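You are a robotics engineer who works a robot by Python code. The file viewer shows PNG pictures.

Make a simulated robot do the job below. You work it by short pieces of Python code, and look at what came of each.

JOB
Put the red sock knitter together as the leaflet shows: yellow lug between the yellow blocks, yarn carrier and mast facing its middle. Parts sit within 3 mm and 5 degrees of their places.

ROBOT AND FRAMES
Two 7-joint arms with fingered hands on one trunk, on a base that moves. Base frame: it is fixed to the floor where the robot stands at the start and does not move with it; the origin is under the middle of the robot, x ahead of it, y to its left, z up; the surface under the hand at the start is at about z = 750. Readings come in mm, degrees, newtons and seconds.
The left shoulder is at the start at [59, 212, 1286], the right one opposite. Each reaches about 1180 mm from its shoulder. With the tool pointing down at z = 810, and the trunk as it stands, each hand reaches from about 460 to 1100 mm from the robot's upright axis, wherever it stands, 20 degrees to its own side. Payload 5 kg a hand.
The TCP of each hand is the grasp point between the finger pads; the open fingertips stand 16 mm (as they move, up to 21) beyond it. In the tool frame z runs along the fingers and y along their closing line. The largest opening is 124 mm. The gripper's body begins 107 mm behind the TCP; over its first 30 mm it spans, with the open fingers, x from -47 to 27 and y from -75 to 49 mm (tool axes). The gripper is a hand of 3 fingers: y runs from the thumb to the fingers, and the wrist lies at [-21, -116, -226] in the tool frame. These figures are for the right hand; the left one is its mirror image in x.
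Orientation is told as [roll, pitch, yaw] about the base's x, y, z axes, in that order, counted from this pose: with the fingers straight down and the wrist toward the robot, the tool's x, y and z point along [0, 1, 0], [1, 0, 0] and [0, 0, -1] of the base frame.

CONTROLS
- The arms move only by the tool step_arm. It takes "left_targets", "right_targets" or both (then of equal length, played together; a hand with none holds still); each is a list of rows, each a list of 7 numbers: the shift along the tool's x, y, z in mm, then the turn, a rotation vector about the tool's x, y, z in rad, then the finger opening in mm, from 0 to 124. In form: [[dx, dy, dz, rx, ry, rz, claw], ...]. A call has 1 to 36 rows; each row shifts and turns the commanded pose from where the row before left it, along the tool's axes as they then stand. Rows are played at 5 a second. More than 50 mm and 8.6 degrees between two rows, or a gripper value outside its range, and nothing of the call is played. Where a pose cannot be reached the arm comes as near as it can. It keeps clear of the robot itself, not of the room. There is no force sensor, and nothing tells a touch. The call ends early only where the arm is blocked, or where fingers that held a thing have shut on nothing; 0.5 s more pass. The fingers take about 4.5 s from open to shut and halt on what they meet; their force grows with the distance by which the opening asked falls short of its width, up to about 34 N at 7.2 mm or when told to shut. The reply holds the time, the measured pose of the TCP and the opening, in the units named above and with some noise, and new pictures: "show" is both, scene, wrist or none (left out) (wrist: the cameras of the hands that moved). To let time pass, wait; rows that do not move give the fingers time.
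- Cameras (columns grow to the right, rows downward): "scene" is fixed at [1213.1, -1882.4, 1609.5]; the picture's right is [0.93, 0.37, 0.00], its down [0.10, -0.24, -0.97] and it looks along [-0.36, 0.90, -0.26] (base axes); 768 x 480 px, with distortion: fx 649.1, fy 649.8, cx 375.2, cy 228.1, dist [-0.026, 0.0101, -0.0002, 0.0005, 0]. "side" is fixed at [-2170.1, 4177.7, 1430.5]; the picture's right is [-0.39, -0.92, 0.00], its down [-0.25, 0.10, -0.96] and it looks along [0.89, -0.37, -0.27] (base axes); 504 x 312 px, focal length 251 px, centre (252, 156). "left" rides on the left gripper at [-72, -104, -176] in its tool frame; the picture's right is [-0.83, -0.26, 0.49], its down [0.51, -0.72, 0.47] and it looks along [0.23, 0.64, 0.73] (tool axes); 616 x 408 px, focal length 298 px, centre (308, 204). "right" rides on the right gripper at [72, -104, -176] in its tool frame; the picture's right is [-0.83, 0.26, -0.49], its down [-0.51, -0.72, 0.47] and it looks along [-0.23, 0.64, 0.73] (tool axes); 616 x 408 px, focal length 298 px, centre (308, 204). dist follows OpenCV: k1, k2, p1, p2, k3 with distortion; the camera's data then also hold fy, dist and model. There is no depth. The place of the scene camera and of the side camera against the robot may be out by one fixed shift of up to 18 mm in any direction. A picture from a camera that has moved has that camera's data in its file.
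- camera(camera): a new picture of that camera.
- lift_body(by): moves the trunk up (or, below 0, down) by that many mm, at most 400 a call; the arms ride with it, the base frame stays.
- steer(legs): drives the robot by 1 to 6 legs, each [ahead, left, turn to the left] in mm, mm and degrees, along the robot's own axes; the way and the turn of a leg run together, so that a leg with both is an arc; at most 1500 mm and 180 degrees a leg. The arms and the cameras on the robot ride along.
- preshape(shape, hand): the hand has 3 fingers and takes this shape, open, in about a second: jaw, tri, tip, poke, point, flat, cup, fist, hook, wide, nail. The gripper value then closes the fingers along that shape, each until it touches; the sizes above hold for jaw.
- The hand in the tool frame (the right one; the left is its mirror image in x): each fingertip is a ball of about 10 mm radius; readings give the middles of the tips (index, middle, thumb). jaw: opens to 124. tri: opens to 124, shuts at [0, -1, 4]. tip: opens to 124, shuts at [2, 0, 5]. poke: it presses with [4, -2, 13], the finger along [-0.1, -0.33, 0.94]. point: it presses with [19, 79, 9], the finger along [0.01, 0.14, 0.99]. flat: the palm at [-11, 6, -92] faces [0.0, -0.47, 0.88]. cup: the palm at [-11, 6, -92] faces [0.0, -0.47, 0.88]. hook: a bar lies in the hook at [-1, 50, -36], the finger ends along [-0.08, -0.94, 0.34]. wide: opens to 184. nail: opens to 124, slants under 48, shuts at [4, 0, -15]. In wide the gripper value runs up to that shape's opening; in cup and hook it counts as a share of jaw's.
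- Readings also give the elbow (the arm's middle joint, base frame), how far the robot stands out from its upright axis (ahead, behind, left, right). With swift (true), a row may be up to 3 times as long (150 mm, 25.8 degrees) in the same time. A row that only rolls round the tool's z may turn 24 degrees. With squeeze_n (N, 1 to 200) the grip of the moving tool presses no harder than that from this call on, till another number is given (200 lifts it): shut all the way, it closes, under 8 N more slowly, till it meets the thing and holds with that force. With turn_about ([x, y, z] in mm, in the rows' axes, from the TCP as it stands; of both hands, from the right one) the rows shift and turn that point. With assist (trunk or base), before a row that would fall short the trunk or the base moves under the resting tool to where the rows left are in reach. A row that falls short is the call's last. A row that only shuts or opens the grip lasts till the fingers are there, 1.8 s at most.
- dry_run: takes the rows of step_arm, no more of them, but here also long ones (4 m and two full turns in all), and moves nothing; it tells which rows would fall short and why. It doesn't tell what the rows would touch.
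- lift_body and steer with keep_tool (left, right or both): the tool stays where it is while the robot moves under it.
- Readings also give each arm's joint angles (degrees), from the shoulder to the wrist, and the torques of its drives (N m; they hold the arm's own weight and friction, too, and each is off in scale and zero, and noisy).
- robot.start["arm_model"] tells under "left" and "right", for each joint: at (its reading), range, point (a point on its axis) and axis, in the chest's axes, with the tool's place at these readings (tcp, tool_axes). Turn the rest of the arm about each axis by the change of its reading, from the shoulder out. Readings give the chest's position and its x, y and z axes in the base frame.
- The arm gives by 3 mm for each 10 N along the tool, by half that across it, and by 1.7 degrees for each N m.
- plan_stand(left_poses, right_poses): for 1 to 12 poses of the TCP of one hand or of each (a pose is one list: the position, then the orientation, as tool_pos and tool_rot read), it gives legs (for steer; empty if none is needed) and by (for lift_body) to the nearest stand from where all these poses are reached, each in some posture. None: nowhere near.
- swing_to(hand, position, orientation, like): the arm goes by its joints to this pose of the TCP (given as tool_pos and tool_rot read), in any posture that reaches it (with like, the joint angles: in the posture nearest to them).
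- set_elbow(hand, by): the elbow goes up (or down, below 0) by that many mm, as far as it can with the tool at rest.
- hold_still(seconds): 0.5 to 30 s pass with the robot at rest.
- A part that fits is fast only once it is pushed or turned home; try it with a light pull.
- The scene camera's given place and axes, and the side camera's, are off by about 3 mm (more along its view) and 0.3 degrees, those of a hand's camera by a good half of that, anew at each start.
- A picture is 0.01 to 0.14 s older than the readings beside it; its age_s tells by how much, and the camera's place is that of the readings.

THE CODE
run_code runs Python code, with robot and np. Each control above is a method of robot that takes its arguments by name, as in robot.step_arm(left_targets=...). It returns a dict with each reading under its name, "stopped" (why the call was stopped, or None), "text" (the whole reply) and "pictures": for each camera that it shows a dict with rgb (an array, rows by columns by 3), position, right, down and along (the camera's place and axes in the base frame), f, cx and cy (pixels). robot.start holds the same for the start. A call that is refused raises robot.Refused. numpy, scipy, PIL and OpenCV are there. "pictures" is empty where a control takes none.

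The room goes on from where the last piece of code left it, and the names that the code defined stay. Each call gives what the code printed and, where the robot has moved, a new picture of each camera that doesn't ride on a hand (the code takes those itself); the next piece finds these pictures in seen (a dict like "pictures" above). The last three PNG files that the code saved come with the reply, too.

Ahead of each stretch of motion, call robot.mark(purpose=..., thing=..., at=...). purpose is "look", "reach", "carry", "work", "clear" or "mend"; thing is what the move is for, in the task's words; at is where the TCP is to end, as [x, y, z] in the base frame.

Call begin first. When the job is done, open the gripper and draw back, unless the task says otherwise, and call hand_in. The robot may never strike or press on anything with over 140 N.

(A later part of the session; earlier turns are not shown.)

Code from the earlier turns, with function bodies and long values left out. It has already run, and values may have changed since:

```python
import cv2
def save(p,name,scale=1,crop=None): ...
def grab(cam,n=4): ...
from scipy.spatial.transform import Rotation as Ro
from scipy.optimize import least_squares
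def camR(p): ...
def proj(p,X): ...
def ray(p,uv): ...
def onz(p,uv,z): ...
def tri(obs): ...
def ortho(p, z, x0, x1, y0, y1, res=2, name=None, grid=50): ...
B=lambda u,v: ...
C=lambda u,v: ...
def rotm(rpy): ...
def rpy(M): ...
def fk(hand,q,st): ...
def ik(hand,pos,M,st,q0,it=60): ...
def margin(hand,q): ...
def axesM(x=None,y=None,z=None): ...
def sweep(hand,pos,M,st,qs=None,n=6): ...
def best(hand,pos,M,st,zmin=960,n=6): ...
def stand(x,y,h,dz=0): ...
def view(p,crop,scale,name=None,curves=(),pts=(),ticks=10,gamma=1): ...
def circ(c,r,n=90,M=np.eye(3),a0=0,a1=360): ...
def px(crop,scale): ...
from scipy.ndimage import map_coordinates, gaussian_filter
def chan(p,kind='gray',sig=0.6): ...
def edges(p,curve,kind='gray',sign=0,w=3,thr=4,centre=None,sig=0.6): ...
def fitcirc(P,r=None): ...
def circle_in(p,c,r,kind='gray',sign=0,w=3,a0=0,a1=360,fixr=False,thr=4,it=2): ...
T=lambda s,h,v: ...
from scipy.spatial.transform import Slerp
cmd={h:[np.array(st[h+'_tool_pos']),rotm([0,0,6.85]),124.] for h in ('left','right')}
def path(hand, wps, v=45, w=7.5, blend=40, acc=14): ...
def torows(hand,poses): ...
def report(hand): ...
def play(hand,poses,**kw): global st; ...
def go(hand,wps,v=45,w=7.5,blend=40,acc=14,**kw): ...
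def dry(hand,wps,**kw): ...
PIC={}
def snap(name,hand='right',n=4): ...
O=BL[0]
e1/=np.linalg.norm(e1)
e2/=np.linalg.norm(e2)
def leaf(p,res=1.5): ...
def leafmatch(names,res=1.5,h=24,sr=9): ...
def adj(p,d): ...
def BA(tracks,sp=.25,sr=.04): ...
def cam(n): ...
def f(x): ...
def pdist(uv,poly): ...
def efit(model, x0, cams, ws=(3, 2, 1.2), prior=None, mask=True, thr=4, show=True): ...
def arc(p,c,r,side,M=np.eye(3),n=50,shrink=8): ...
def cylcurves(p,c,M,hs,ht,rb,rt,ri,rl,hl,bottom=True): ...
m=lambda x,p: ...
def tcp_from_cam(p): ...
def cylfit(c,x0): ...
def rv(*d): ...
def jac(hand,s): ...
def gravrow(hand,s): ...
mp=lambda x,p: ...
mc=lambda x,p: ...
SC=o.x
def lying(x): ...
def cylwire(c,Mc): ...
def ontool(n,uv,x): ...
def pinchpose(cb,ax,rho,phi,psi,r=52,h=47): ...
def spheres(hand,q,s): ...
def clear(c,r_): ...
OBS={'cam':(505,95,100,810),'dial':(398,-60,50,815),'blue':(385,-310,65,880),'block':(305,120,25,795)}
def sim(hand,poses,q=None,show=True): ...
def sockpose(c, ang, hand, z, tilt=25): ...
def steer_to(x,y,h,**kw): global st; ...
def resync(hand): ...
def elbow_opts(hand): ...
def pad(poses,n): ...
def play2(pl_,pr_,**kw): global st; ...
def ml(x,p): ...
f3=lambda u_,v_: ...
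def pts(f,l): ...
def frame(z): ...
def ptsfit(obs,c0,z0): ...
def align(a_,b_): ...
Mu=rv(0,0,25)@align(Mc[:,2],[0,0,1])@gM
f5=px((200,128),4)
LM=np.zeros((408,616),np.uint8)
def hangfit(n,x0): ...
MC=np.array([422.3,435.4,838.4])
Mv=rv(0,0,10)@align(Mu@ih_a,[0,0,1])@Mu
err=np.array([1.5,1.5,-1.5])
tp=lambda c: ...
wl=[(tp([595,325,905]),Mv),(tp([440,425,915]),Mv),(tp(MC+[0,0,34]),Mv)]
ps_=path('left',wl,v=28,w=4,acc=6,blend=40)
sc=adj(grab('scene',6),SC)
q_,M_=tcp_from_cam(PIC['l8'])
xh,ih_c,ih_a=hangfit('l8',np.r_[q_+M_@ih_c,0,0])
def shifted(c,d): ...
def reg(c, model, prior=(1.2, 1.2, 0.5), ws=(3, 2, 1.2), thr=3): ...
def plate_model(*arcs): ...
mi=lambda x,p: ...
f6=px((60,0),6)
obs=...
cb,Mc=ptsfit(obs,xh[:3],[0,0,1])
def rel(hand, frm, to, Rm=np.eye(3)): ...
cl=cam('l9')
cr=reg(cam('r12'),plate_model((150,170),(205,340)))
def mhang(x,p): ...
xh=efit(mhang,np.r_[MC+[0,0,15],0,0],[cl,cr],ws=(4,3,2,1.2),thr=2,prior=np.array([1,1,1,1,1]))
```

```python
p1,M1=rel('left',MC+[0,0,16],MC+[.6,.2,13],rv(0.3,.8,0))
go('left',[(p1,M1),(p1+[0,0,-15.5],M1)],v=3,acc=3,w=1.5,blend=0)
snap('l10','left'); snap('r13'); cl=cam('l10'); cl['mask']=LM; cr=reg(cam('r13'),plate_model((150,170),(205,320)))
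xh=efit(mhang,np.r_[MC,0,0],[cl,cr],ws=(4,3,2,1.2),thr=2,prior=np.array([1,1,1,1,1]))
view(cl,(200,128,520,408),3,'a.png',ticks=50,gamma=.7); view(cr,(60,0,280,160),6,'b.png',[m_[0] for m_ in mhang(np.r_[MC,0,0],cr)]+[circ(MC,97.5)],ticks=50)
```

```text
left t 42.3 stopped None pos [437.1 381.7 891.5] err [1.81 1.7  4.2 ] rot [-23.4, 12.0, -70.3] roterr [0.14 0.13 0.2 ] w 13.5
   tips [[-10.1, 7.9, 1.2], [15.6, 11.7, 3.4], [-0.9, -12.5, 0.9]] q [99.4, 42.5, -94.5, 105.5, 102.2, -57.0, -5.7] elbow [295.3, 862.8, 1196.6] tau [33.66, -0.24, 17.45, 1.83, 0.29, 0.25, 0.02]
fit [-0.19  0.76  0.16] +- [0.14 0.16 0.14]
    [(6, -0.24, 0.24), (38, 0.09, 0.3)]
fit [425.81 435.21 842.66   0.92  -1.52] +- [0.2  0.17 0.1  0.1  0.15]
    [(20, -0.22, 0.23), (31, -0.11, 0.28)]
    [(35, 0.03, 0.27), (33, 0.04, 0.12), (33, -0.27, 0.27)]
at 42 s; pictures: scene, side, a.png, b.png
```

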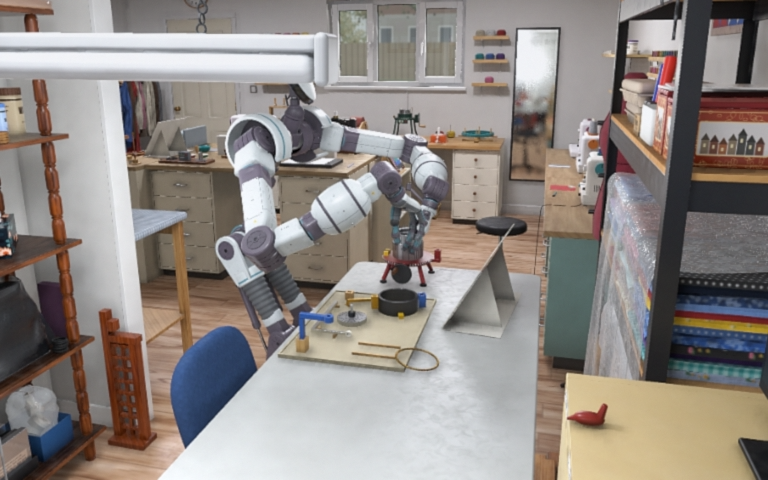

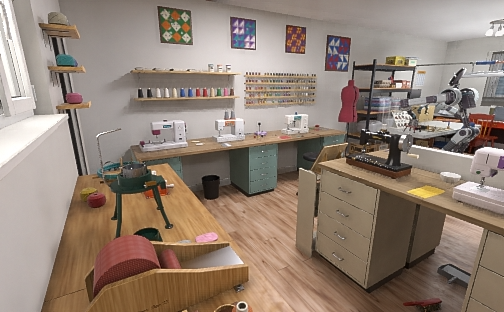

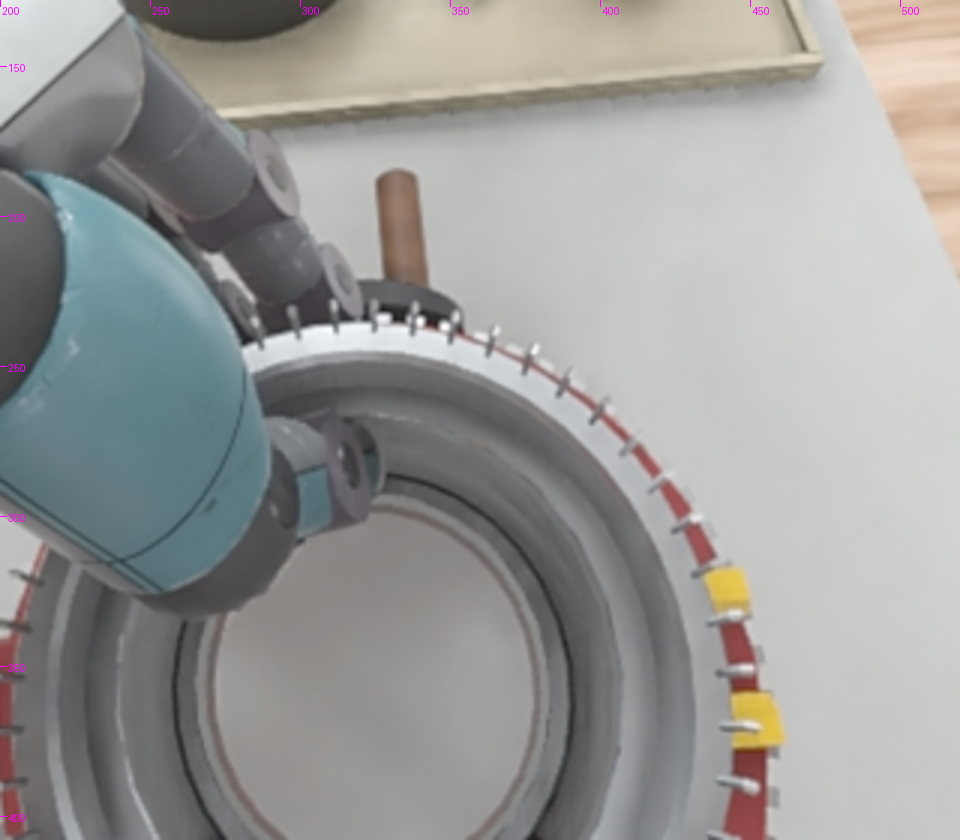

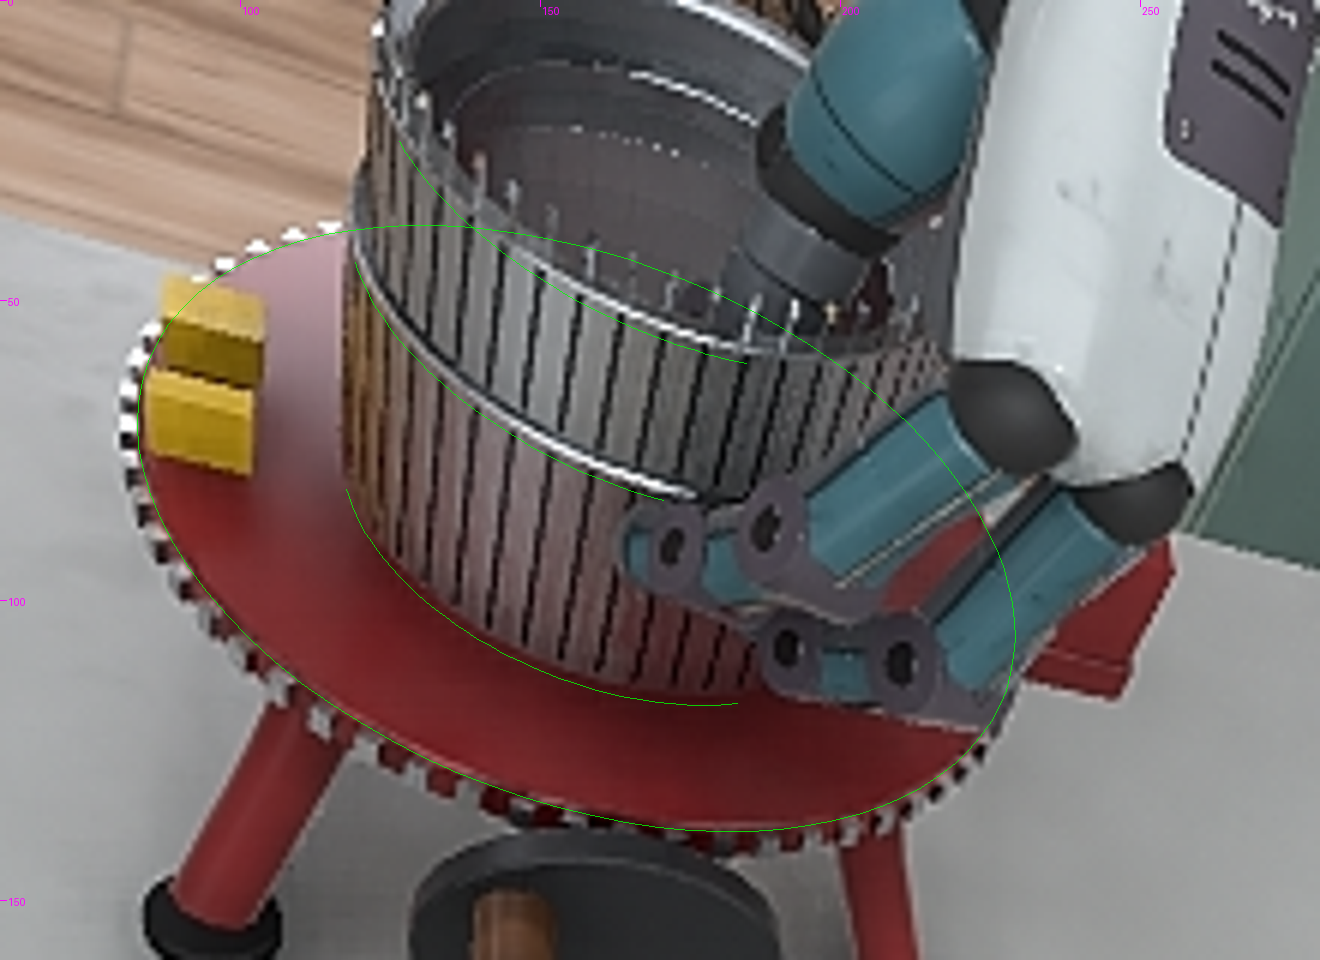

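```python
p1,M1,_=cmd['left']
robot.mark(purpose='clear',thing='needle cylinder',at=(p1+[50,20,110]).tolist())
play('left',[(p1+[0,0,3],M1,0),(p1+[0,0,3],M1,40)])
wl=[(p1+[0,0,90],M1,40),(p1+[60,25,112],M1,40)]
sim('left',path('left',wl,v=25,acc=8,blend=20)); go('left',wl,v=25,acc=8,blend=20)
snap('l11','left'); snap('r14'); cl=cam('l11'); cl['mask']=LM; cr=reg(cam('r14'),plate_model((150,170),(205,350)))
cv=cylwire(MC,np.eye(3))
view(cl,(200,100,616,408),3,'a.png',cv+[circ(MC,97.5)],ticks=50); view(cr,(60,0,280,160),6,'b.png',cv+[circ(MC,97.5)],ticks=50)
```

```text
left t 44.5 stopped None pos [436.9 380.8 889.9] err [ 1.61  0.8  -0.4 ] rot [-23.4, 12.0, -70.3] roterr [0.14 0.13 0.2 ] w 40.3
   tips [[-9.3, 29.7, 5.2], [15.6, 30.1, 5.0], [0.7, -29.8, 2.9]] q [99.2, 42.6, -94.5, 105.5, 102.1, -57.0, -5.8] elbow [297.1, 862.3, 1197.6] tau [37.21, 0.44, 19.87, 2.8, 0.96, 0.9, 0.1]
q [106.23  42.7  -89.34 100.08 111.04 -66.69  -9.54] margin 44 elbow [ 304.32  860.89 1242.95] wrist [ 573.59  509.88 1217.51]
   {('tips', 'plate'): (24, 0)}
left t 46.8 stopped None pos [495.  406.7 997.8] err [-0.29  1.7  -1.5 ] rot [-23.4, 12.0, -70.3] roterr [0.14 0.13 0.2 ] w 40.3
   tips [[-9.3, 29.7, 5.2], [15.6, 30.1, 5.0], [0.5, -31.1, 3.0]] q [105.5, 42.5, -88.8, 99.7, 110.7, -67.0, -9.4] elbow [303.4, 861.4, 1240.2] tau [39.66, -0.03, 20.87, 1.41, 0.98, 0.82, -0.01]
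fit [-0.28  0.86  0.2 ] +- [0.11 0.15 0.14]
    [(6, -0.25, 0.25), (49, 0.0, 0.2)]
at 47 s; pictures: scene, side, a.png, b.png
```

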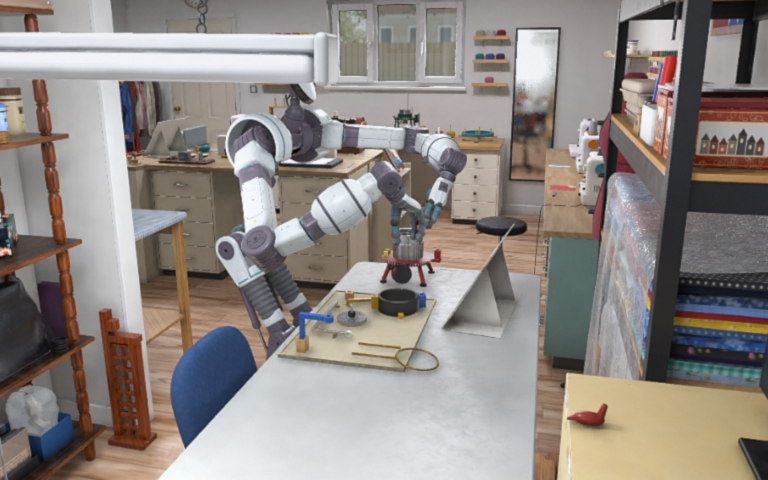

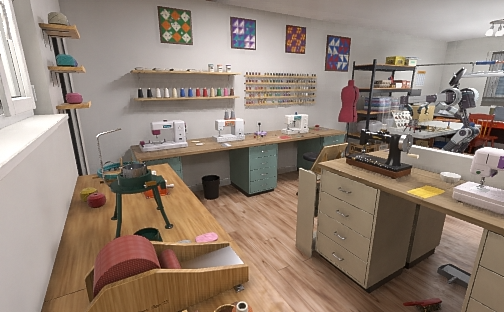

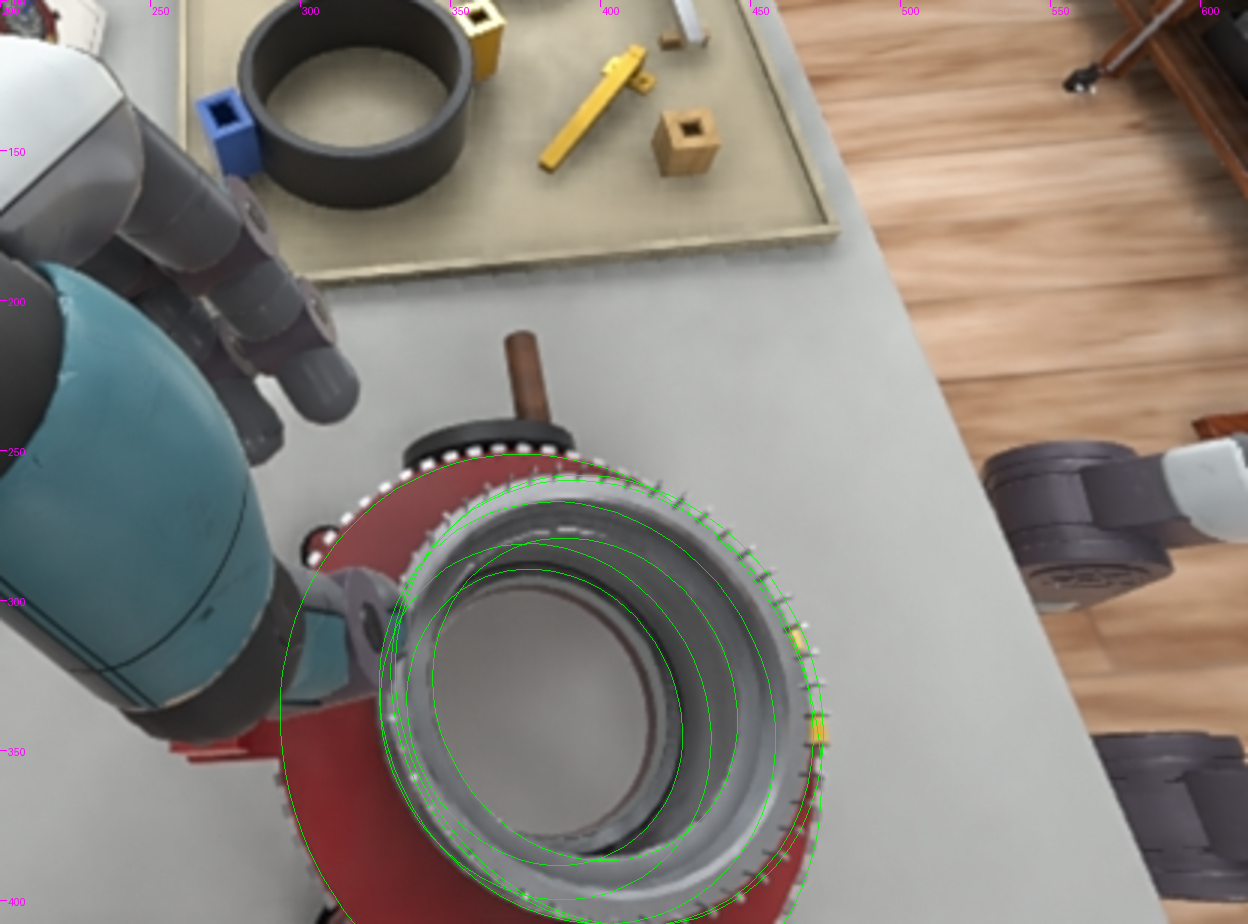

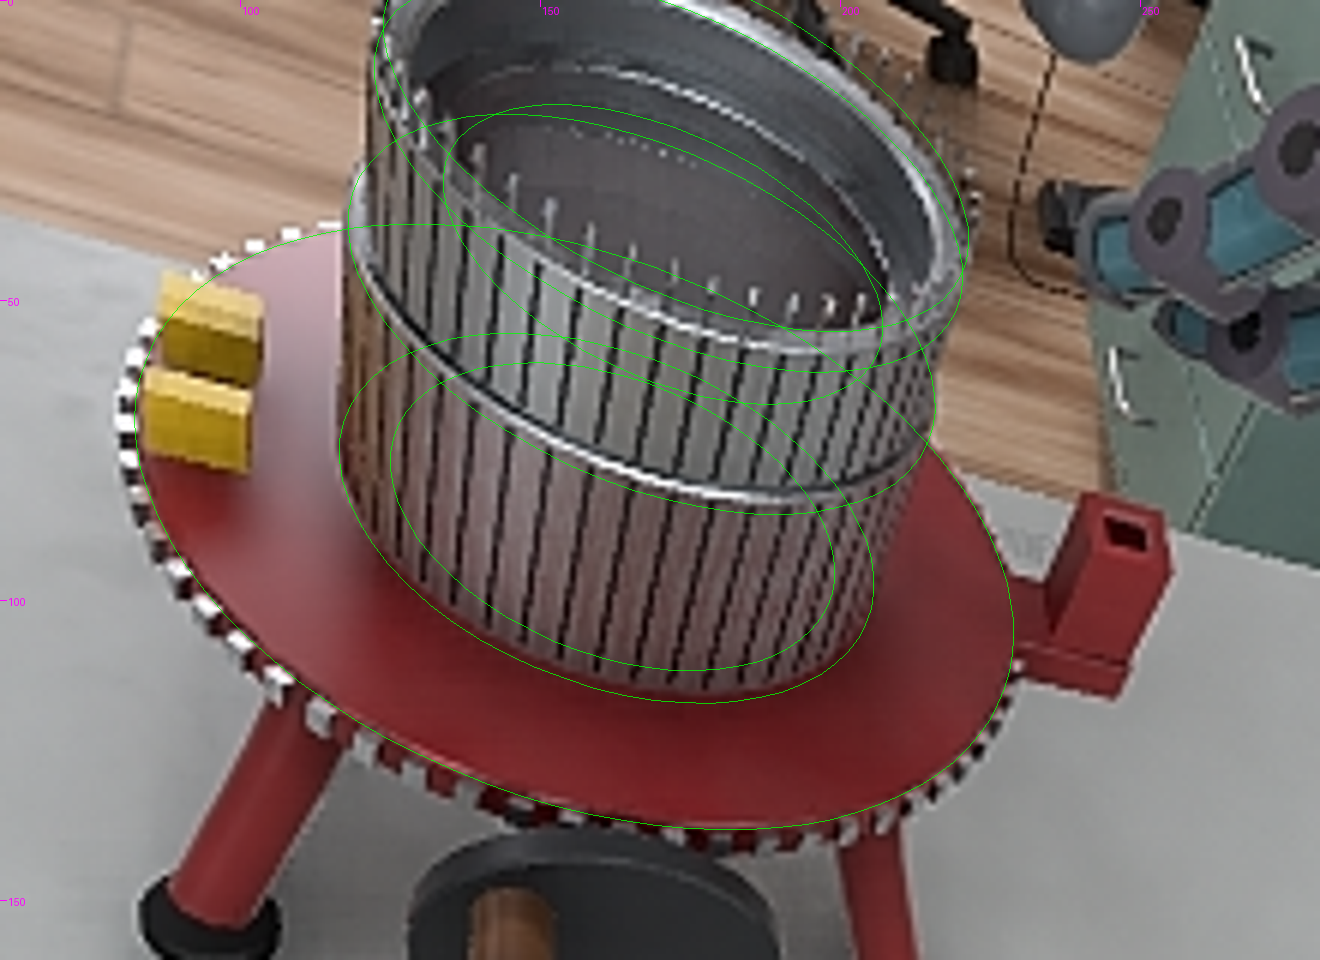

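```python
c6=cam('r6'); c7=cam('r7'); c1_=cam('r1'); c0_=cam('l0')
def far(p,c,r,half=55):
    d=p['position']-c; az=np.degrees(np.arctan2(d[1],d[0]))+180; return circ(c,r,40,a0=az-half,a1=az+half)
def mm2(x,p):
    c=np.array([x[0],x[1],x[2]]); b=np.array([x[0],x[1],x[3]]); t=np.array([x[0],x[1],x[6]]); d=p['position']-c; az=np.degrees(np.arctan2(d[1],d[0]))
    return [(far(p,c,x[4],75),'red',-1,c),(far(p,c,x[5]),'red',-1,c),(far(p,b,x[5]),'red',1,b),(circ(t,x[5],30,a0=az-50,a1=az+50),'gray',0,t)]
xx=efit(mm2,[422.3,435.4,840,828,97.3,42.4,853],[c6,c7,c1_,c0_],ws=(2,1.2))
def mup(x,p):
    M=rv(x[3],x[4],0); c=x[:3]; a_=M[:,2]
    if p['hand']=='left': return [(circ(c+95.6*a_,56.8,60,M,-150,190),'red',1,c+95*a_)]
    return [(circ(c+95.6*a_,56.8,40,M,-150,-20),'gray',-1,c+95*a_),(circ(c+60*a_,60.1,40,M,-160,-20),'gray',-1,c+60*a_)]
cl=reg(cl,plate_model((-80,-10),(25,110))); efit(mup,np.r_[MC+[0,0,3],0,0],[cl,cr])
cx=cam('l2'); view(cx,(390,40,616,330),5,'a.png',[circ([422.3,435.4,z],r_,200) for z,r_ in [(841,97.3),(841,49.4),(854,48),(828,97.3)]])
view(c6,(85,100,300,260),7,'b.png',[m_[0] for m_ in mm2(xx,c6)]+[circ(xx[:3],49.4)])
```

```text
fit [422.19 435.28 839.64 826.12  96.99  43.03 853.68] +- [0.03 0.03 0.1  0.12 0.07 0.04 0.15]
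    [(37, 0.38, 0.38), (41, 0.08, 0.12), (41, 0.08, 0.08), (31, -0.11, 0.11)]
    [(40, -0.15, 0.21), (41, -0.31, 0.31), (41, -0.52, 0.52), (31, 0.5, 0.5)]
    [(37, -0.1, 0.1), (41, 0.0, 0.1), (41, 0.2, 0.2), (31, -0.25, 0.25)]
    [(20, -0.11, 0.11), (41, -0.02, 0.2), (41, 0.06, 0.12), (31, 0.07, 0.21)]
fit [ 1.15 -0.72  0.07] +- [0.14 0.14 0.15]
    [(12, -0.22, 0.22), (8, -0.12, 0.15)]
fit [424.12 433.67 840.87  -1.05  -1.2 ] +- [0.34 0.31 0.18 0.2  0.19]
    [(25, -0.02, 0.24)]
    [(37, 0.02, 0.2), (39, 0.01, 0.12)]
at 47 s; pictures: a.png, b.png
```

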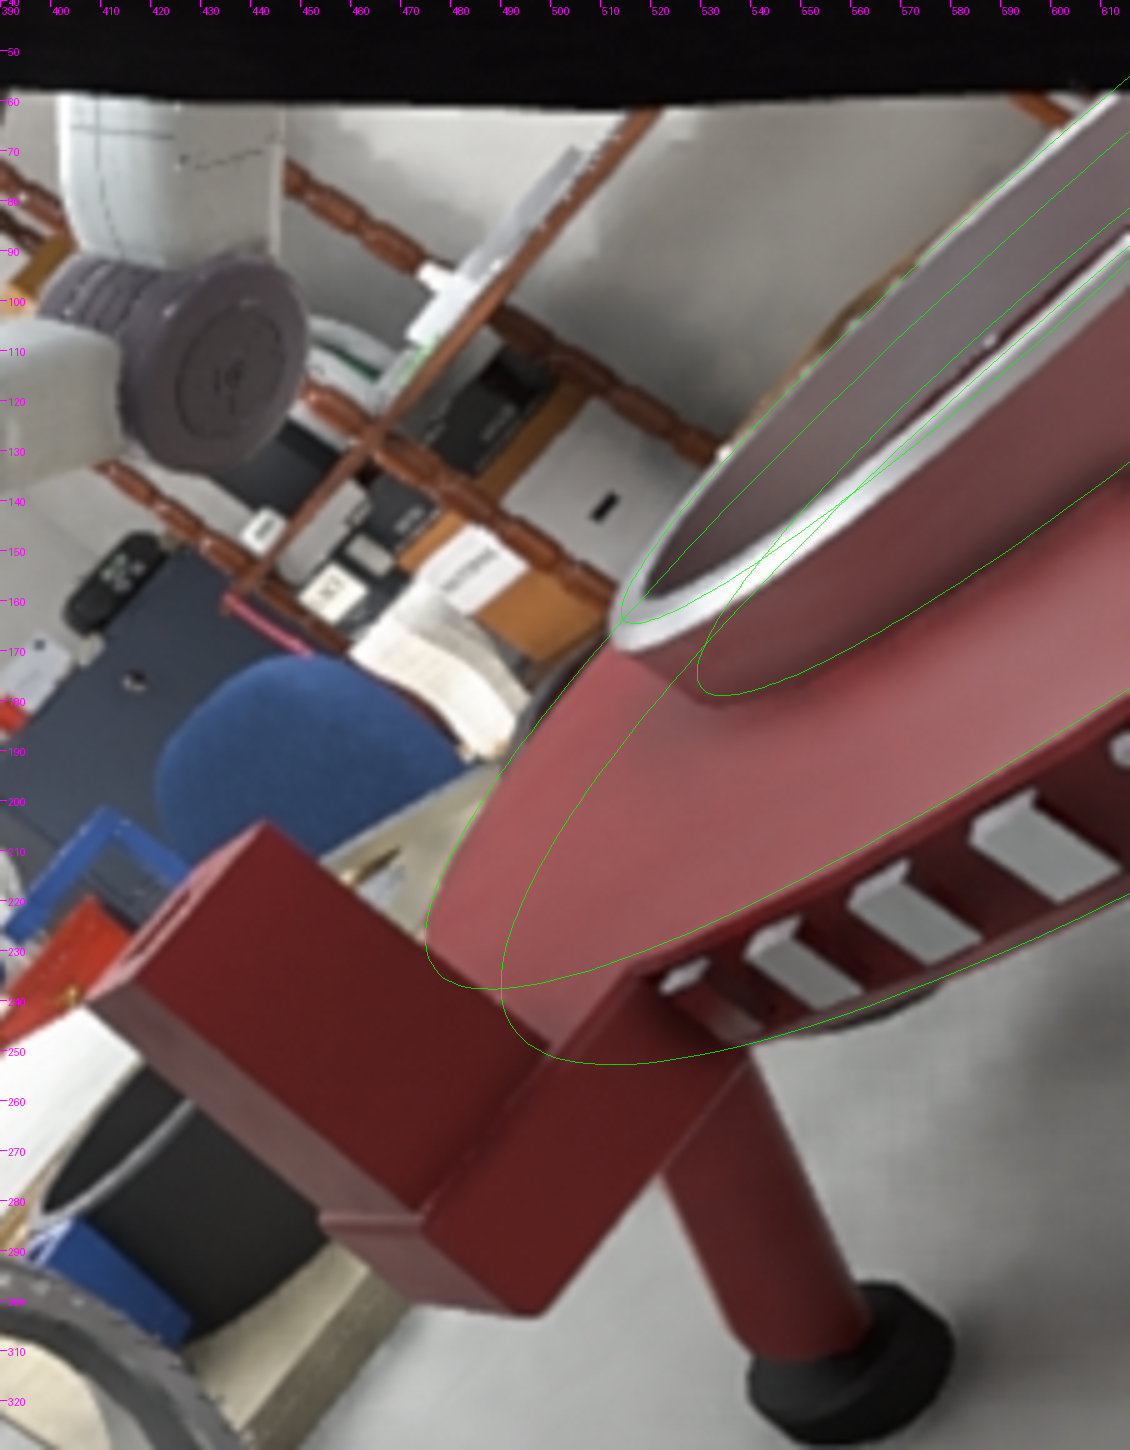

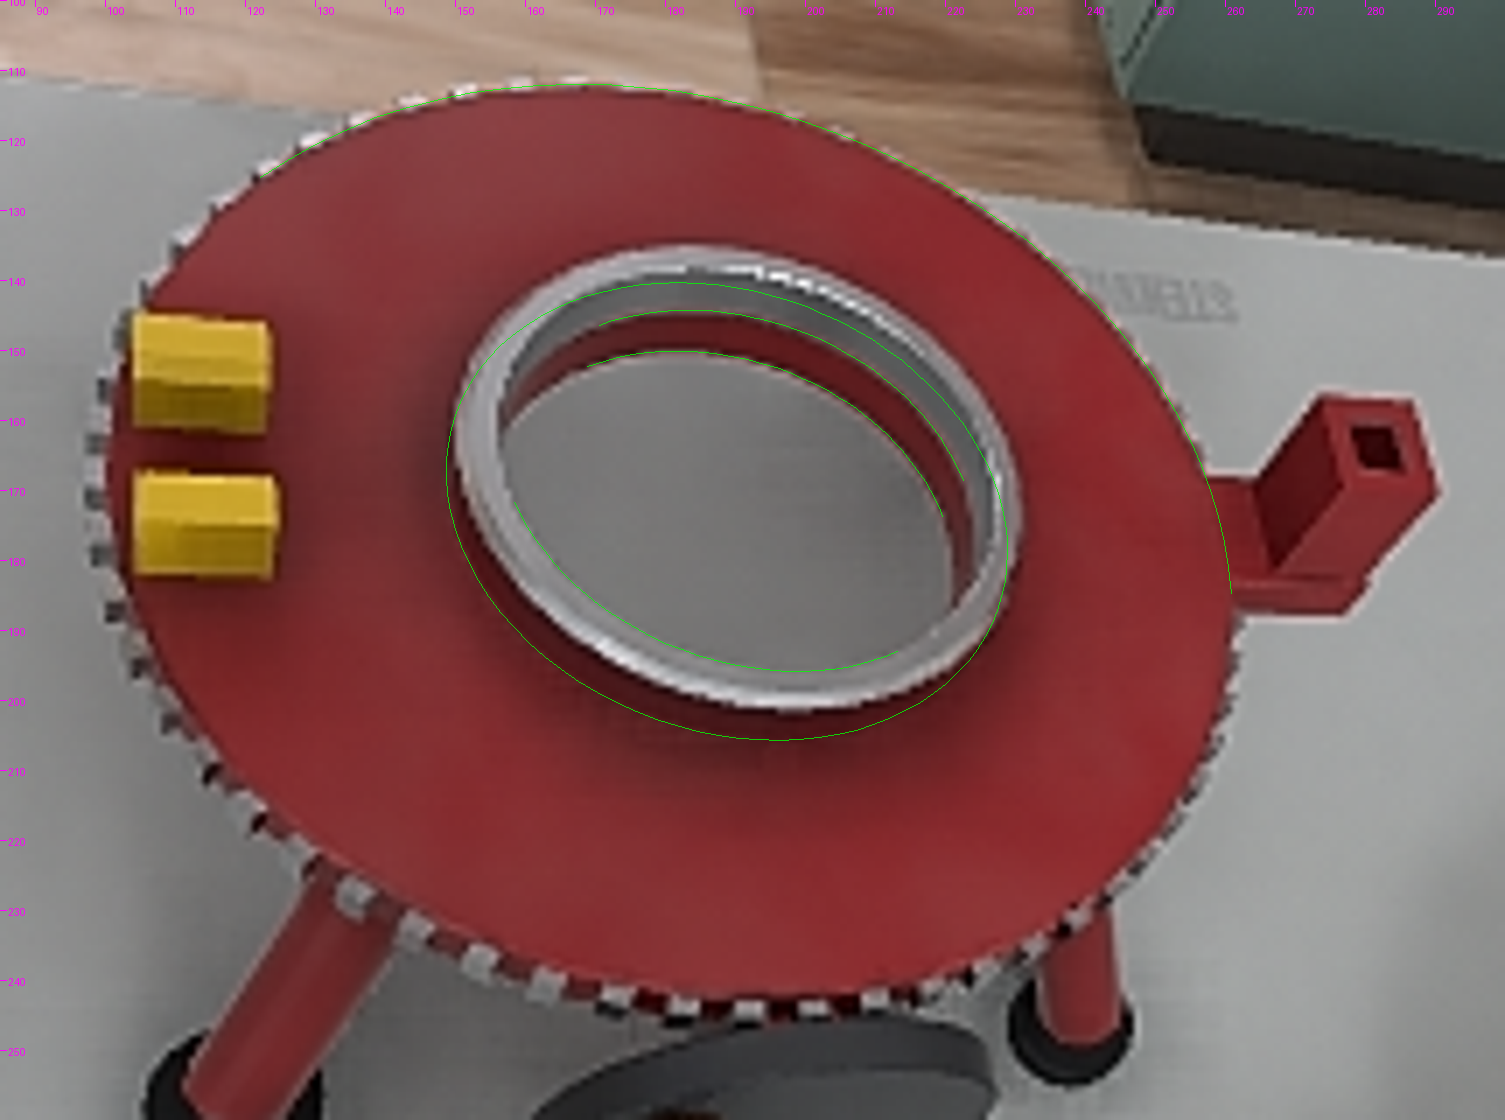

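```python
MC=np.array([422.2,435.3,840.0]); OBS['cyl']=(422.2,435.3,60,946)
def plate_model(*arcs): return lambda p:[(circ(MC-[0,0,1.5],97.55,max(8,int((a1-a0)/3)),a0=a0,a1=a1),'red',-1,MC) for a0,a1 in arcs]
LC=O+210*e1
def moved(c,x):
    # camera as seen from a leaflet that was shifted by x[:2] and turned by x[2] about LC
    q=dict(c); Rm=rv(0,0,x[2]); q['position']=Rm.T@(c['position']-LC-[x[0],x[1],0])+LC
    for k in ('right','down','along'): q[k]=Rm.T@c[k]
    return q
REFS=[leaf(cam(n)) for n in ('r0','r2','r5')]
def leafpose(c,x0,res=1.5,h=22,sr=14):
    x=np.array(x0,float)
    for it in range(2):
        cm_=moved(c,x); Ln=leaf(cm_); ob=[]
        for v in range(h+sr,int(310*res)-h-sr,26):
            for u_ in range(h+sr,int(430*res)-h-sr,26):
                for Lr in REFS:
                    Tm=Lr[v-h:v+h,u_-h:u_+h]
                    if Tm.min()<3 or Tm.std()<22: continue
                    gy,gx=np.gradient(Tm)
                    if np.linalg.eigvalsh([[np.mean(gx*gx),np.mean(gx*gy)],[np.mean(gx*gy),np.mean(gy*gy)]])[0]<10: continue
                    m_=cv2.matchTemplate(Ln[v-h-sr:v+h+sr,u_-h-sr:u_+h+sr],Tm,cv2.TM_CCOEFF_NORMED); j,i=np.unravel_index(m_.argmax(),m_.shape)
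                    if m_.max()>.93: ob.append((O+(u_/res-5)*e1+(v/res-5)*e2,proj(cm_,O+((u_+i-sr)/res-5)*e1+((v+j-sr)/res-5)*e2))); break
        X=np.array([a_ for a_,b_ in ob]); U=np.array([b_ for a_,b_ in ob])
        o=least_squares(lambda y:(proj(moved(c,y),X)-U).ravel(),x,loss='cauchy'); x=o.x
    print('leaflet shift',x,len(ob),o.fun.std()); return x
xL=leafpose(cr,[48,11,-6])
Rl=rv(0,0,xL[2]); Lp=lambda u_,v_,x=xL:LC+[x[0],x[1],0]+rv(0,0,x[2])@((u_-210)*e1+v_*e2)
print(Lp(0,0),Lp(420,0),Lp(0,300),Lp(420,300),e1,e2); LF=[Lp(0,0),Lp(420,0)]
nb=np.cross(e2,e1); nb*=np.sign(nb[0]); print(nb)
def edgepose(hand,x,inset=14,v_=85,beta=25,yaw=15):
    s=1 if hand=='left' else -1; Rm=rv(0,0,x[2]); b=np.radians(beta)
    M=axesM(y=nb,z=s*e1*np.cos(b)-e2*np.sin(b)); M=Rm@Ro.from_rotvec(e2*np.radians(s*yaw)).as_matrix()@M
    return Lp(inset if s>0 else 420-inset,v_,x)+Rm@nb*1.5,M
plans={}
for h,s in (('left',1),('right',-1)):
    g_,M_=edgepose(h,xL); pre_=edgepose(h,xL,inset=-45,v_=100)[0]; print(h,g_,M_[:,2])
    mid=pre_+[-50,s*15,70]
    plans[h]=[(mid,Slerp([0,1],Ro.from_matrix([cmd[h][1],M_]))(.8).as_matrix(),40),(pre_,M_,36)]
    q=sim(h,path(h,plans[h])); q=sim(h,[(g_,M_,36)],q); q=sim(h,[(*edgepose(h,np.zeros(3)),36)],q); dry(h,plans[h]+[(g_,M_),edgepose(h,np.zeros(3))])
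```

```text
leaflet shift [47.   11.62 -7.36] 43 0.7123047603184459
[684.52 414.9  754.45] [683.96  -5.1  754.45] [ 826.88  414.72 1018.52] [ 826.33   -5.28 1018.52] [ 0.13 -0.99  0.  ] [0.47 0.06 0.88]
[ 0.87  0.11 -0.47]
left [726.15 400.85 828.55] [ 0.   -0.88 -0.48]
q [  97.76   42.37 -103.87   78.96  101.95  -17.14   72.72] margin 43 elbow [ 292.34  859.5  1181.4 ] wrist [622.58 636.18 987.94]
   {('tips', 'cyl'): (34, 0), ('tips', 'leaflet'): (23, 16)}
q [ 102.27   36.84 -113.26   79.98   89.9   -11.09   91.47] margin 34 elbow [ 324.01  823.49 1200.09] wrist [615.42 577.22 974.73]
   {('tips', 'leaflet'): (-21, 0), ('knuck', 'table'): (44, 0), ('knuck', 'leaflet'): (36, 0)}
q [ 88.31  44.9  -94.93  96.51  40.46 -26.07 133.19] margin 39 elbow [ 260.64  875.01 1133.72] wrist [521.17 553.73 974.79]
   {('tips', 'leaflet'): (40, 0), ('knuck', 'table'): (44, 0), ('knuck', 'leaflet'): (30, 0), ('thumb', 'socket'): (36, 0), ('wrist', 'cyl'): (26, 0)}
20 every row is in reach
left fingertips at the last pose, as now bent (base frame): [[684.0, 398.0, 818.0], [671.0, 406.0, 799.0], [630.0, 380.0, 839.0]]
right [725.64   8.85 828.55] [ 0.01  0.88 -0.48]
q [ 56.91  33.91  -6.85  60.1   73.94 -69.99  32.83] margin 45 elbow [ 190.29 -124.65  976.6 ] wrist [ 621.36 -226.13  987.91]
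   {('tips', 'leaflet'): (23, 16), ('fore', 'blue'): (38, 16)}
q [ 53.4   31.78  -8.27  66.88  71.16 -67.32  38.39] margin 48 elbow [ 175.72 -108.97  952.99] wrist [ 614.34 -167.15  974.77]
   {('tips', 'leaflet'): (-21, 0), ('knuck', 'table'): (44, 0), ('knuck', 'leaflet'): (36, 0)}
q [ 54.22  32.83  -8.61  64.84  75.59 -72.26  30.82] margin 43 elbow [ 178.15 -116.22  960.26] wrist [ 615.59 -184.67  974.75]
   {('tips', 'leaflet'): (-4, 0), ('knuck', 'table'): (44, 0), ('knuck', 'leaflet'): (29, 0), ('fore', 'blue'): (43, 0)}
20 every row is in reach
right fingertips at the last pose, as now bent (base frame): [[741.0, 4.0, 815.0], [730.0, -7.0, 797.0], [666.0, 10.0, 846.0]]
at 47 s; pictures: scene, side
```

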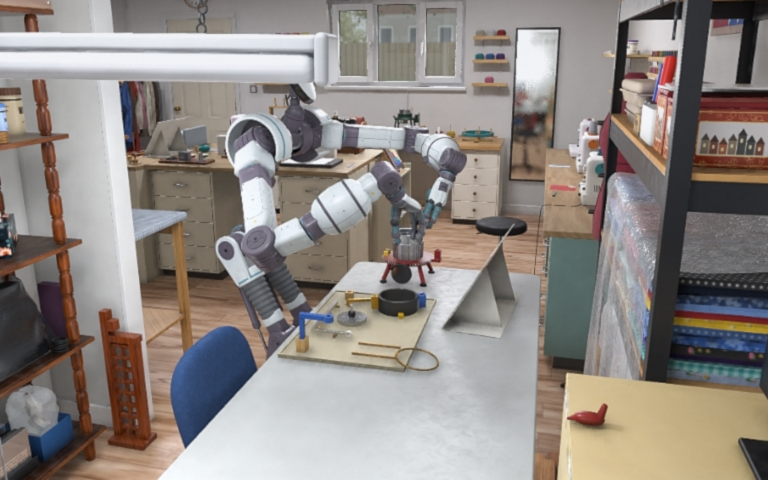

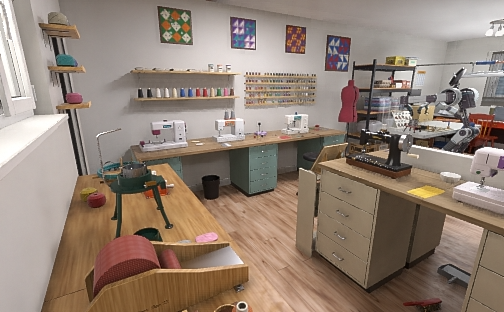

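```python
EP={'left':dict(beta=30,yaw=0),'right':dict(beta=32,yaw=10)}
for h,s in (('left',1),('right',-1)):
    g_,M_=edgepose(h,xL,v_=95,**EP[h]); pre_=edgepose(h,xL,inset=-40,v_=115,**EP[h])[0]
    mid=pre_+[-55,s*15,75]
    plans[h]=[(mid,Slerp([0,1],Ro.from_matrix([cmd[h][1],M_]))(.8).as_matrix(),36),(pre_,M_,30)]
    q=sim(h,path(h,plans[h])); q=sim(h,[(g_,M_,36)],q); q=sim(h,[(*edgepose(h,np.zeros(3),v_=95,**EP[h]),36)],q)
robot.mark(purpose='mend',thing='leaflet',at=edgepose('left',xL,v_=95)[0].tolist())
play2(path('left',plans['left'],v=40),path('right',plans['right'],v=40))
snap('l12','left'); snap('r15'); cl=cam('l12'); cr=cam('r15')
cv=[np.array([Lp(0,0),Lp(420,0),Lp(420,300),Lp(0,300),Lp(0,0)])]
cv=[np.vstack([np.linspace(a_,b_,20) for a_,b_ in zip(cv[0][:-1],cv[0][1:])])]
view(cl,(0,0,616,408),2,'a.png',cv,ticks=50,pts=[edgepose('left',xL,v_=95)[0]]); view(cr,(0,0,616,408),2,'b.png',cv,ticks=50,pts=[edgepose('right',xL,v_=95)[0]])
```

```text
q [ 90.57  38.1  -88.55  65.48 126.36 -37.15  33.27] margin 38 elbow [ 300.16  829.84 1137.58] wrist [683.44 660.96 992.89]
   {('tips', 'cyl'): (34, 0), ('tips', 'leaflet'): (18, 14)}
q [ 90.58  35.18 -91.25  67.31 123.89 -32.4   37.6 ] margin 40 elbow [ 311.82  809.21 1131.14] wrist [673.98 606.9  975.34]
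   {('tips', 'leaflet'): (-21, 0), ('knuck', 'leaflet'): (39, 0)}
q [ 100.53   41.89 -110.84   87.34  109.36  -12.16   66.11] margin 36 elbow [ 297.76  857.29 1194.63] wrist [575.59 590.7  975.32]
   {('tips', 'leaflet'): (40, 0), ('knuck', 'leaflet'): (14, 0)}
q [ 63.55  33.76 -11.09  54.25  73.45 -75.7   26.78] margin 39 elbow [ 225.52 -121.24 1006.18] wrist [ 656.26 -224.32 1015.04]
   {('tips', 'leaflet'): (18, 16)}
q [ 59.31  32.04 -11.9   61.36  71.7  -73.15  31.93] margin 42 elbow [ 208.58 -108.72  979.18] wrist [ 646.88 -170.4   997.49]
   {('tips', 'leaflet'): (-21, 0), ('knuck', 'leaflet'): (37, 0)}
q [ 60.13  32.8  -12.42  59.56  75.06 -77.87  24.78] margin 37 elbow [ 210.99 -113.88  985.58] wrist [ 648.29 -183.72  997.46]
   {('tips', 'leaflet'): (-4, 0), ('knuck', 'leaflet'): (26, 0)}
left t 50.5 stopped None pos [739.8 455.9 853.9] err [-0.66  1.07 -1.06] rot [-59.8, 28.0, 0.1] roterr [ 0.18 -0.33  0.08] w 31.4
   tips [[-8.3, 24.0, 5.5], [15.4, 24.8, 5.4], [-0.8, -24.8, 2.7]] q [90.5, 38.2, -88.8, 65.6, 126.3, -36.8, 33.2] elbow [300.6, 831.0, 1138.5] tau [44.78, 4.09, 18.97, 2.6, 0.87, 0.93, -0.06]
right t 50.5 stopped None pos [739.  -47.2 854.6] err [-0.8  -2.03 -0.36] rot [52.7, 27.7, -11.8] roterr [ 0.01 -0.17 -0.42] w 30.1
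   tips [[7.4, 23.8, 5.4], [-15.2, 25.1, 4.5], [0.0, -25.2, 3.2]] q [63.0, 33.9, -10.7, 54.8, 73.4, -75.4, 27.0] elbow [221.3, -121.1, 1004.5] tau [55.25, 17.38, 7.18, 18.7, 1.53, 0.51, -0.19]
at 50 s; pictures: scene, side, a.png, b.png
```

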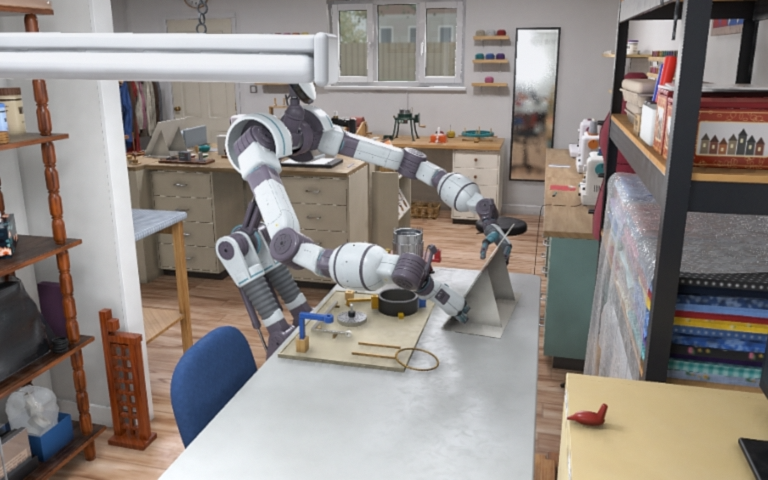

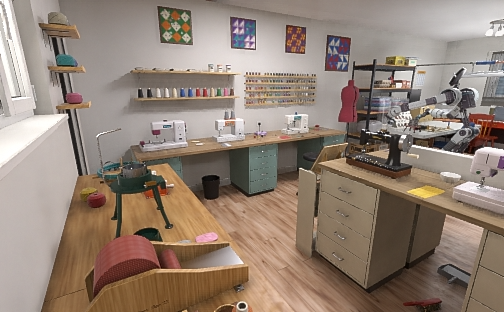

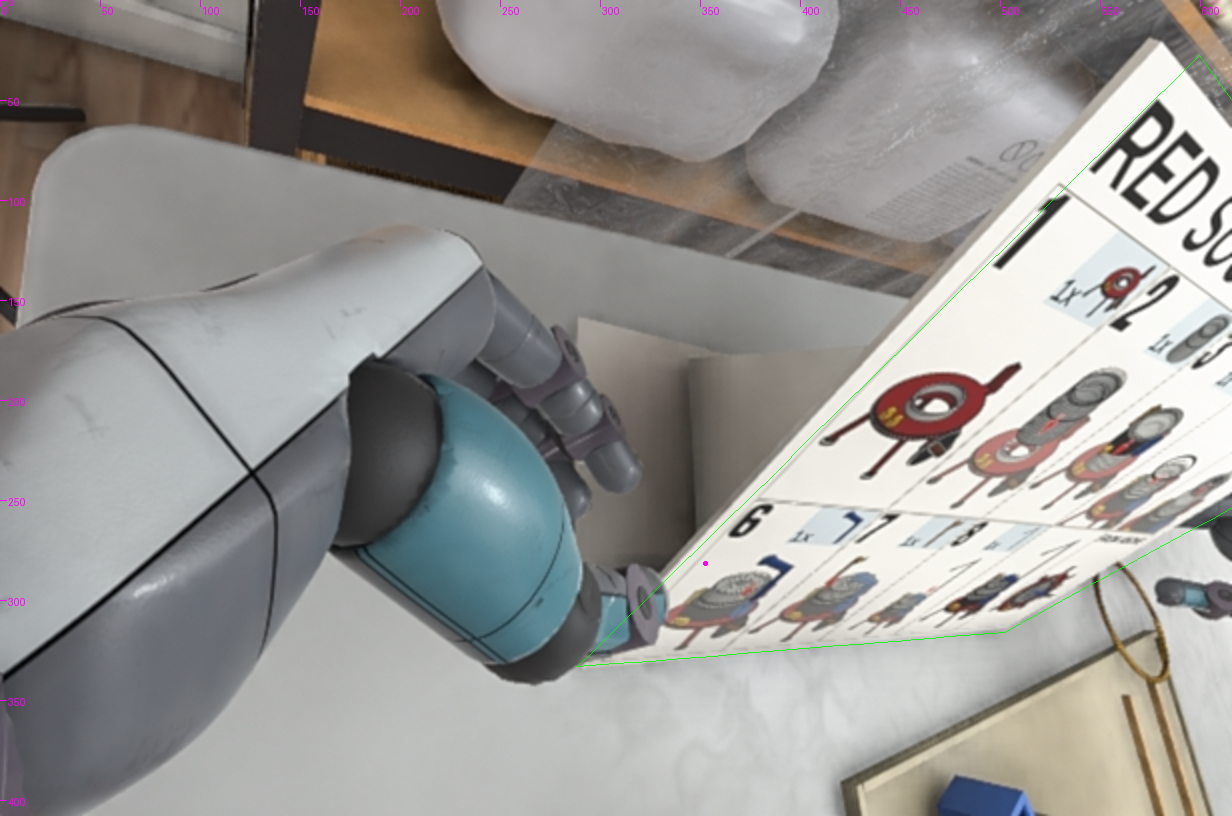

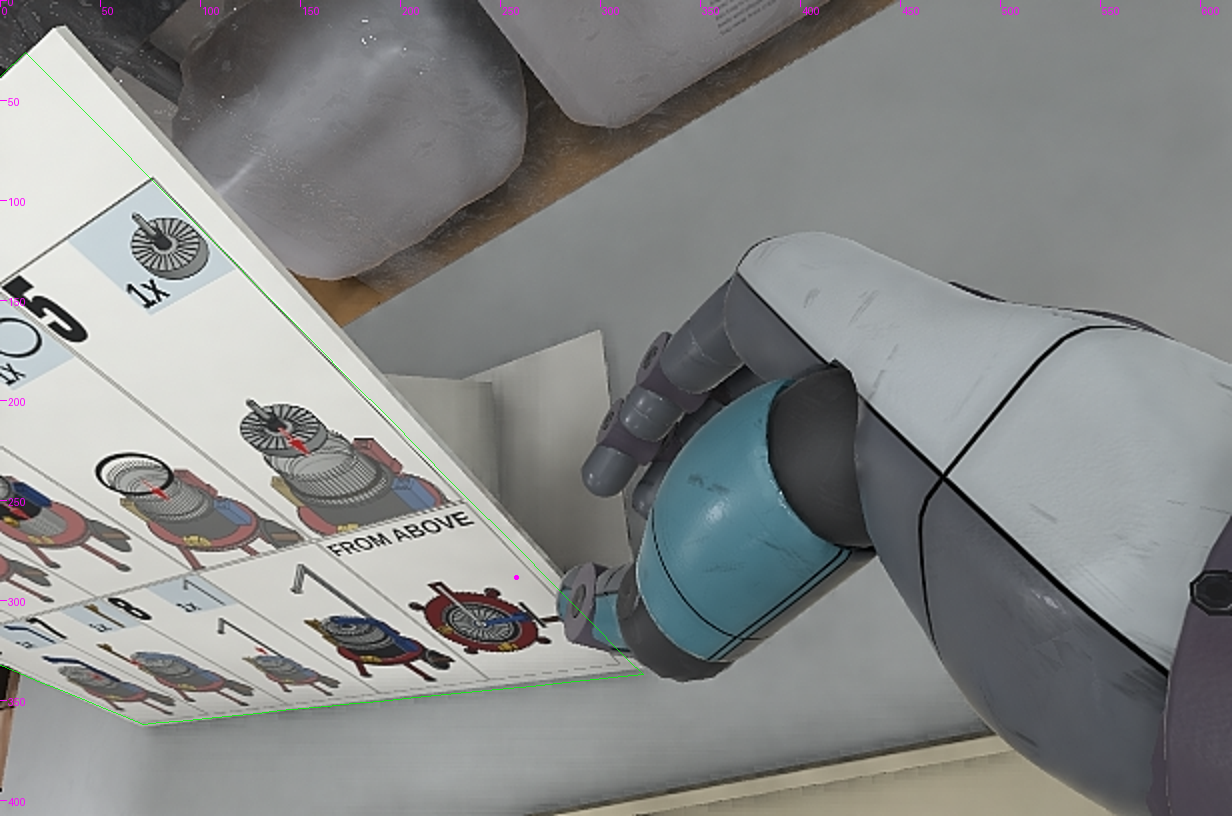

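```python
def edge_off(c,u_):
    o=[]; G=chan(c); nn=Rl@nb
    for v_ in (100,120,140):
        ds=np.arange(-4,14,.25); uv=proj(c,Lp(u_,v_)+ds[:,None]*nn)-.5; g=np.gradient(map_coordinates(G,[uv[:,1],uv[:,0]],order=1)); o.append(ds[g.argmin()])
    return o
print(edge_off(cl,0),edge_off(cr,420))
offL=2.0
G={h:edgepose(h,xL,v_=95,inset=12,**EP[h]) for h in EP}
G={h:(p_+Rl@nb*offL,M_) for h,(p_,M_) in G.items()}
play2(path('left',[(*G['left'],30)],v=15,acc=6),path('right',[(*G['right'],30)],v=15,acc=6))
play2([(*G['left'],0)]*2,[(*G['right'],0)]*2,squeeze_n=8)
snap('l13','left'); snap('r16'); cl=cam('l13'); cr=cam('r16')
view(cl,(0,0,616,408),2,'a.png',cv,ticks=50); view(cr,(0,0,616,408),2,'b.png',cv,ticks=50)
```

```text
[np.float64(2.0), np.float64(2.75), np.float64(3.5)] [np.float64(9.0), np.float64(6.25), np.float64(6.5)]
left t 52.2 stopped None pos [734.3 405.6 833.7] err [ 1.64  2.76 -2.71] rot [-59.8, 28.0, 0.1] roterr [ 0.18 -0.33  0.08] w 31.4
   tips [[-8.3, 24.0, 5.5], [15.4, 24.8, 5.4], [-0.8, -24.8, 2.7]] q [90.6, 35.0, -91.5, 66.5, 124.6, -32.4, 36.6] elbow [312.2, 807.4, 1131.0] tau [45.08, 2.36, 19.21, 2.13, 0.72, 1.1, -0.02]
right t 52.2 stopped None pos [729.9   2.6 837.7] err [-2.24 -4.24  1.29] rot [52.5, 27.4, -11.9] roterr [-0.22 -0.42 -0.43] w 31.2
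   tips [[7.9, 24.6, 5.2], [-15.2, 25.1, 4.5], [0.1, -26.0, 2.3]] q [59.2, 32.2, -11.3, 61.3, 71.4, -73.1, 31.7] elbow [208.1, -111.4, 978.1] tau [54.21, 15.69, 7.65, 18.55, 1.57, 0.52, -0.28]
left t 54.3 stopped None pos [734.3 405.5 833.9] err [ 1.64  2.66 -2.51] rot [-59.8, 28.0, 0.2] roterr [ 0.18 -0.33  0.18] w 0.9
   tips [[-8.1, 7.6, 4.2], [15.9, 6.3, 5.0], [-0.2, -13.2, 3.4]] q [90.6, 35.0, -91.5, 66.5, 124.6, -32.4, 36.5] elbow [312.2, 807.4, 1131.0] tau [43.78, 2.98, 18.79, 1.35, 0.73, 0.98, -0.09]
right t 54.3 stopped None pos [729.9   2.7 837.2] err [-2.24 -4.14  0.79] rot [52.6, 27.5, -11.8] roterr [-0.12 -0.34 -0.37] w 2.0
   tips [[9.3, 6.6, 3.7], [-15.0, 8.1, 4.7], [0.4, -12.1, 2.8]] q [59.2, 32.1, -11.3, 61.2, 71.5, -73.1, 31.6] elbow [208.1, -111.4, 978.1] tau [55.44, 16.28, 7.89, 19.56, 1.59, 0.52, -0.08]
at 54 s; pictures: scene, side, a.png, b.png
```

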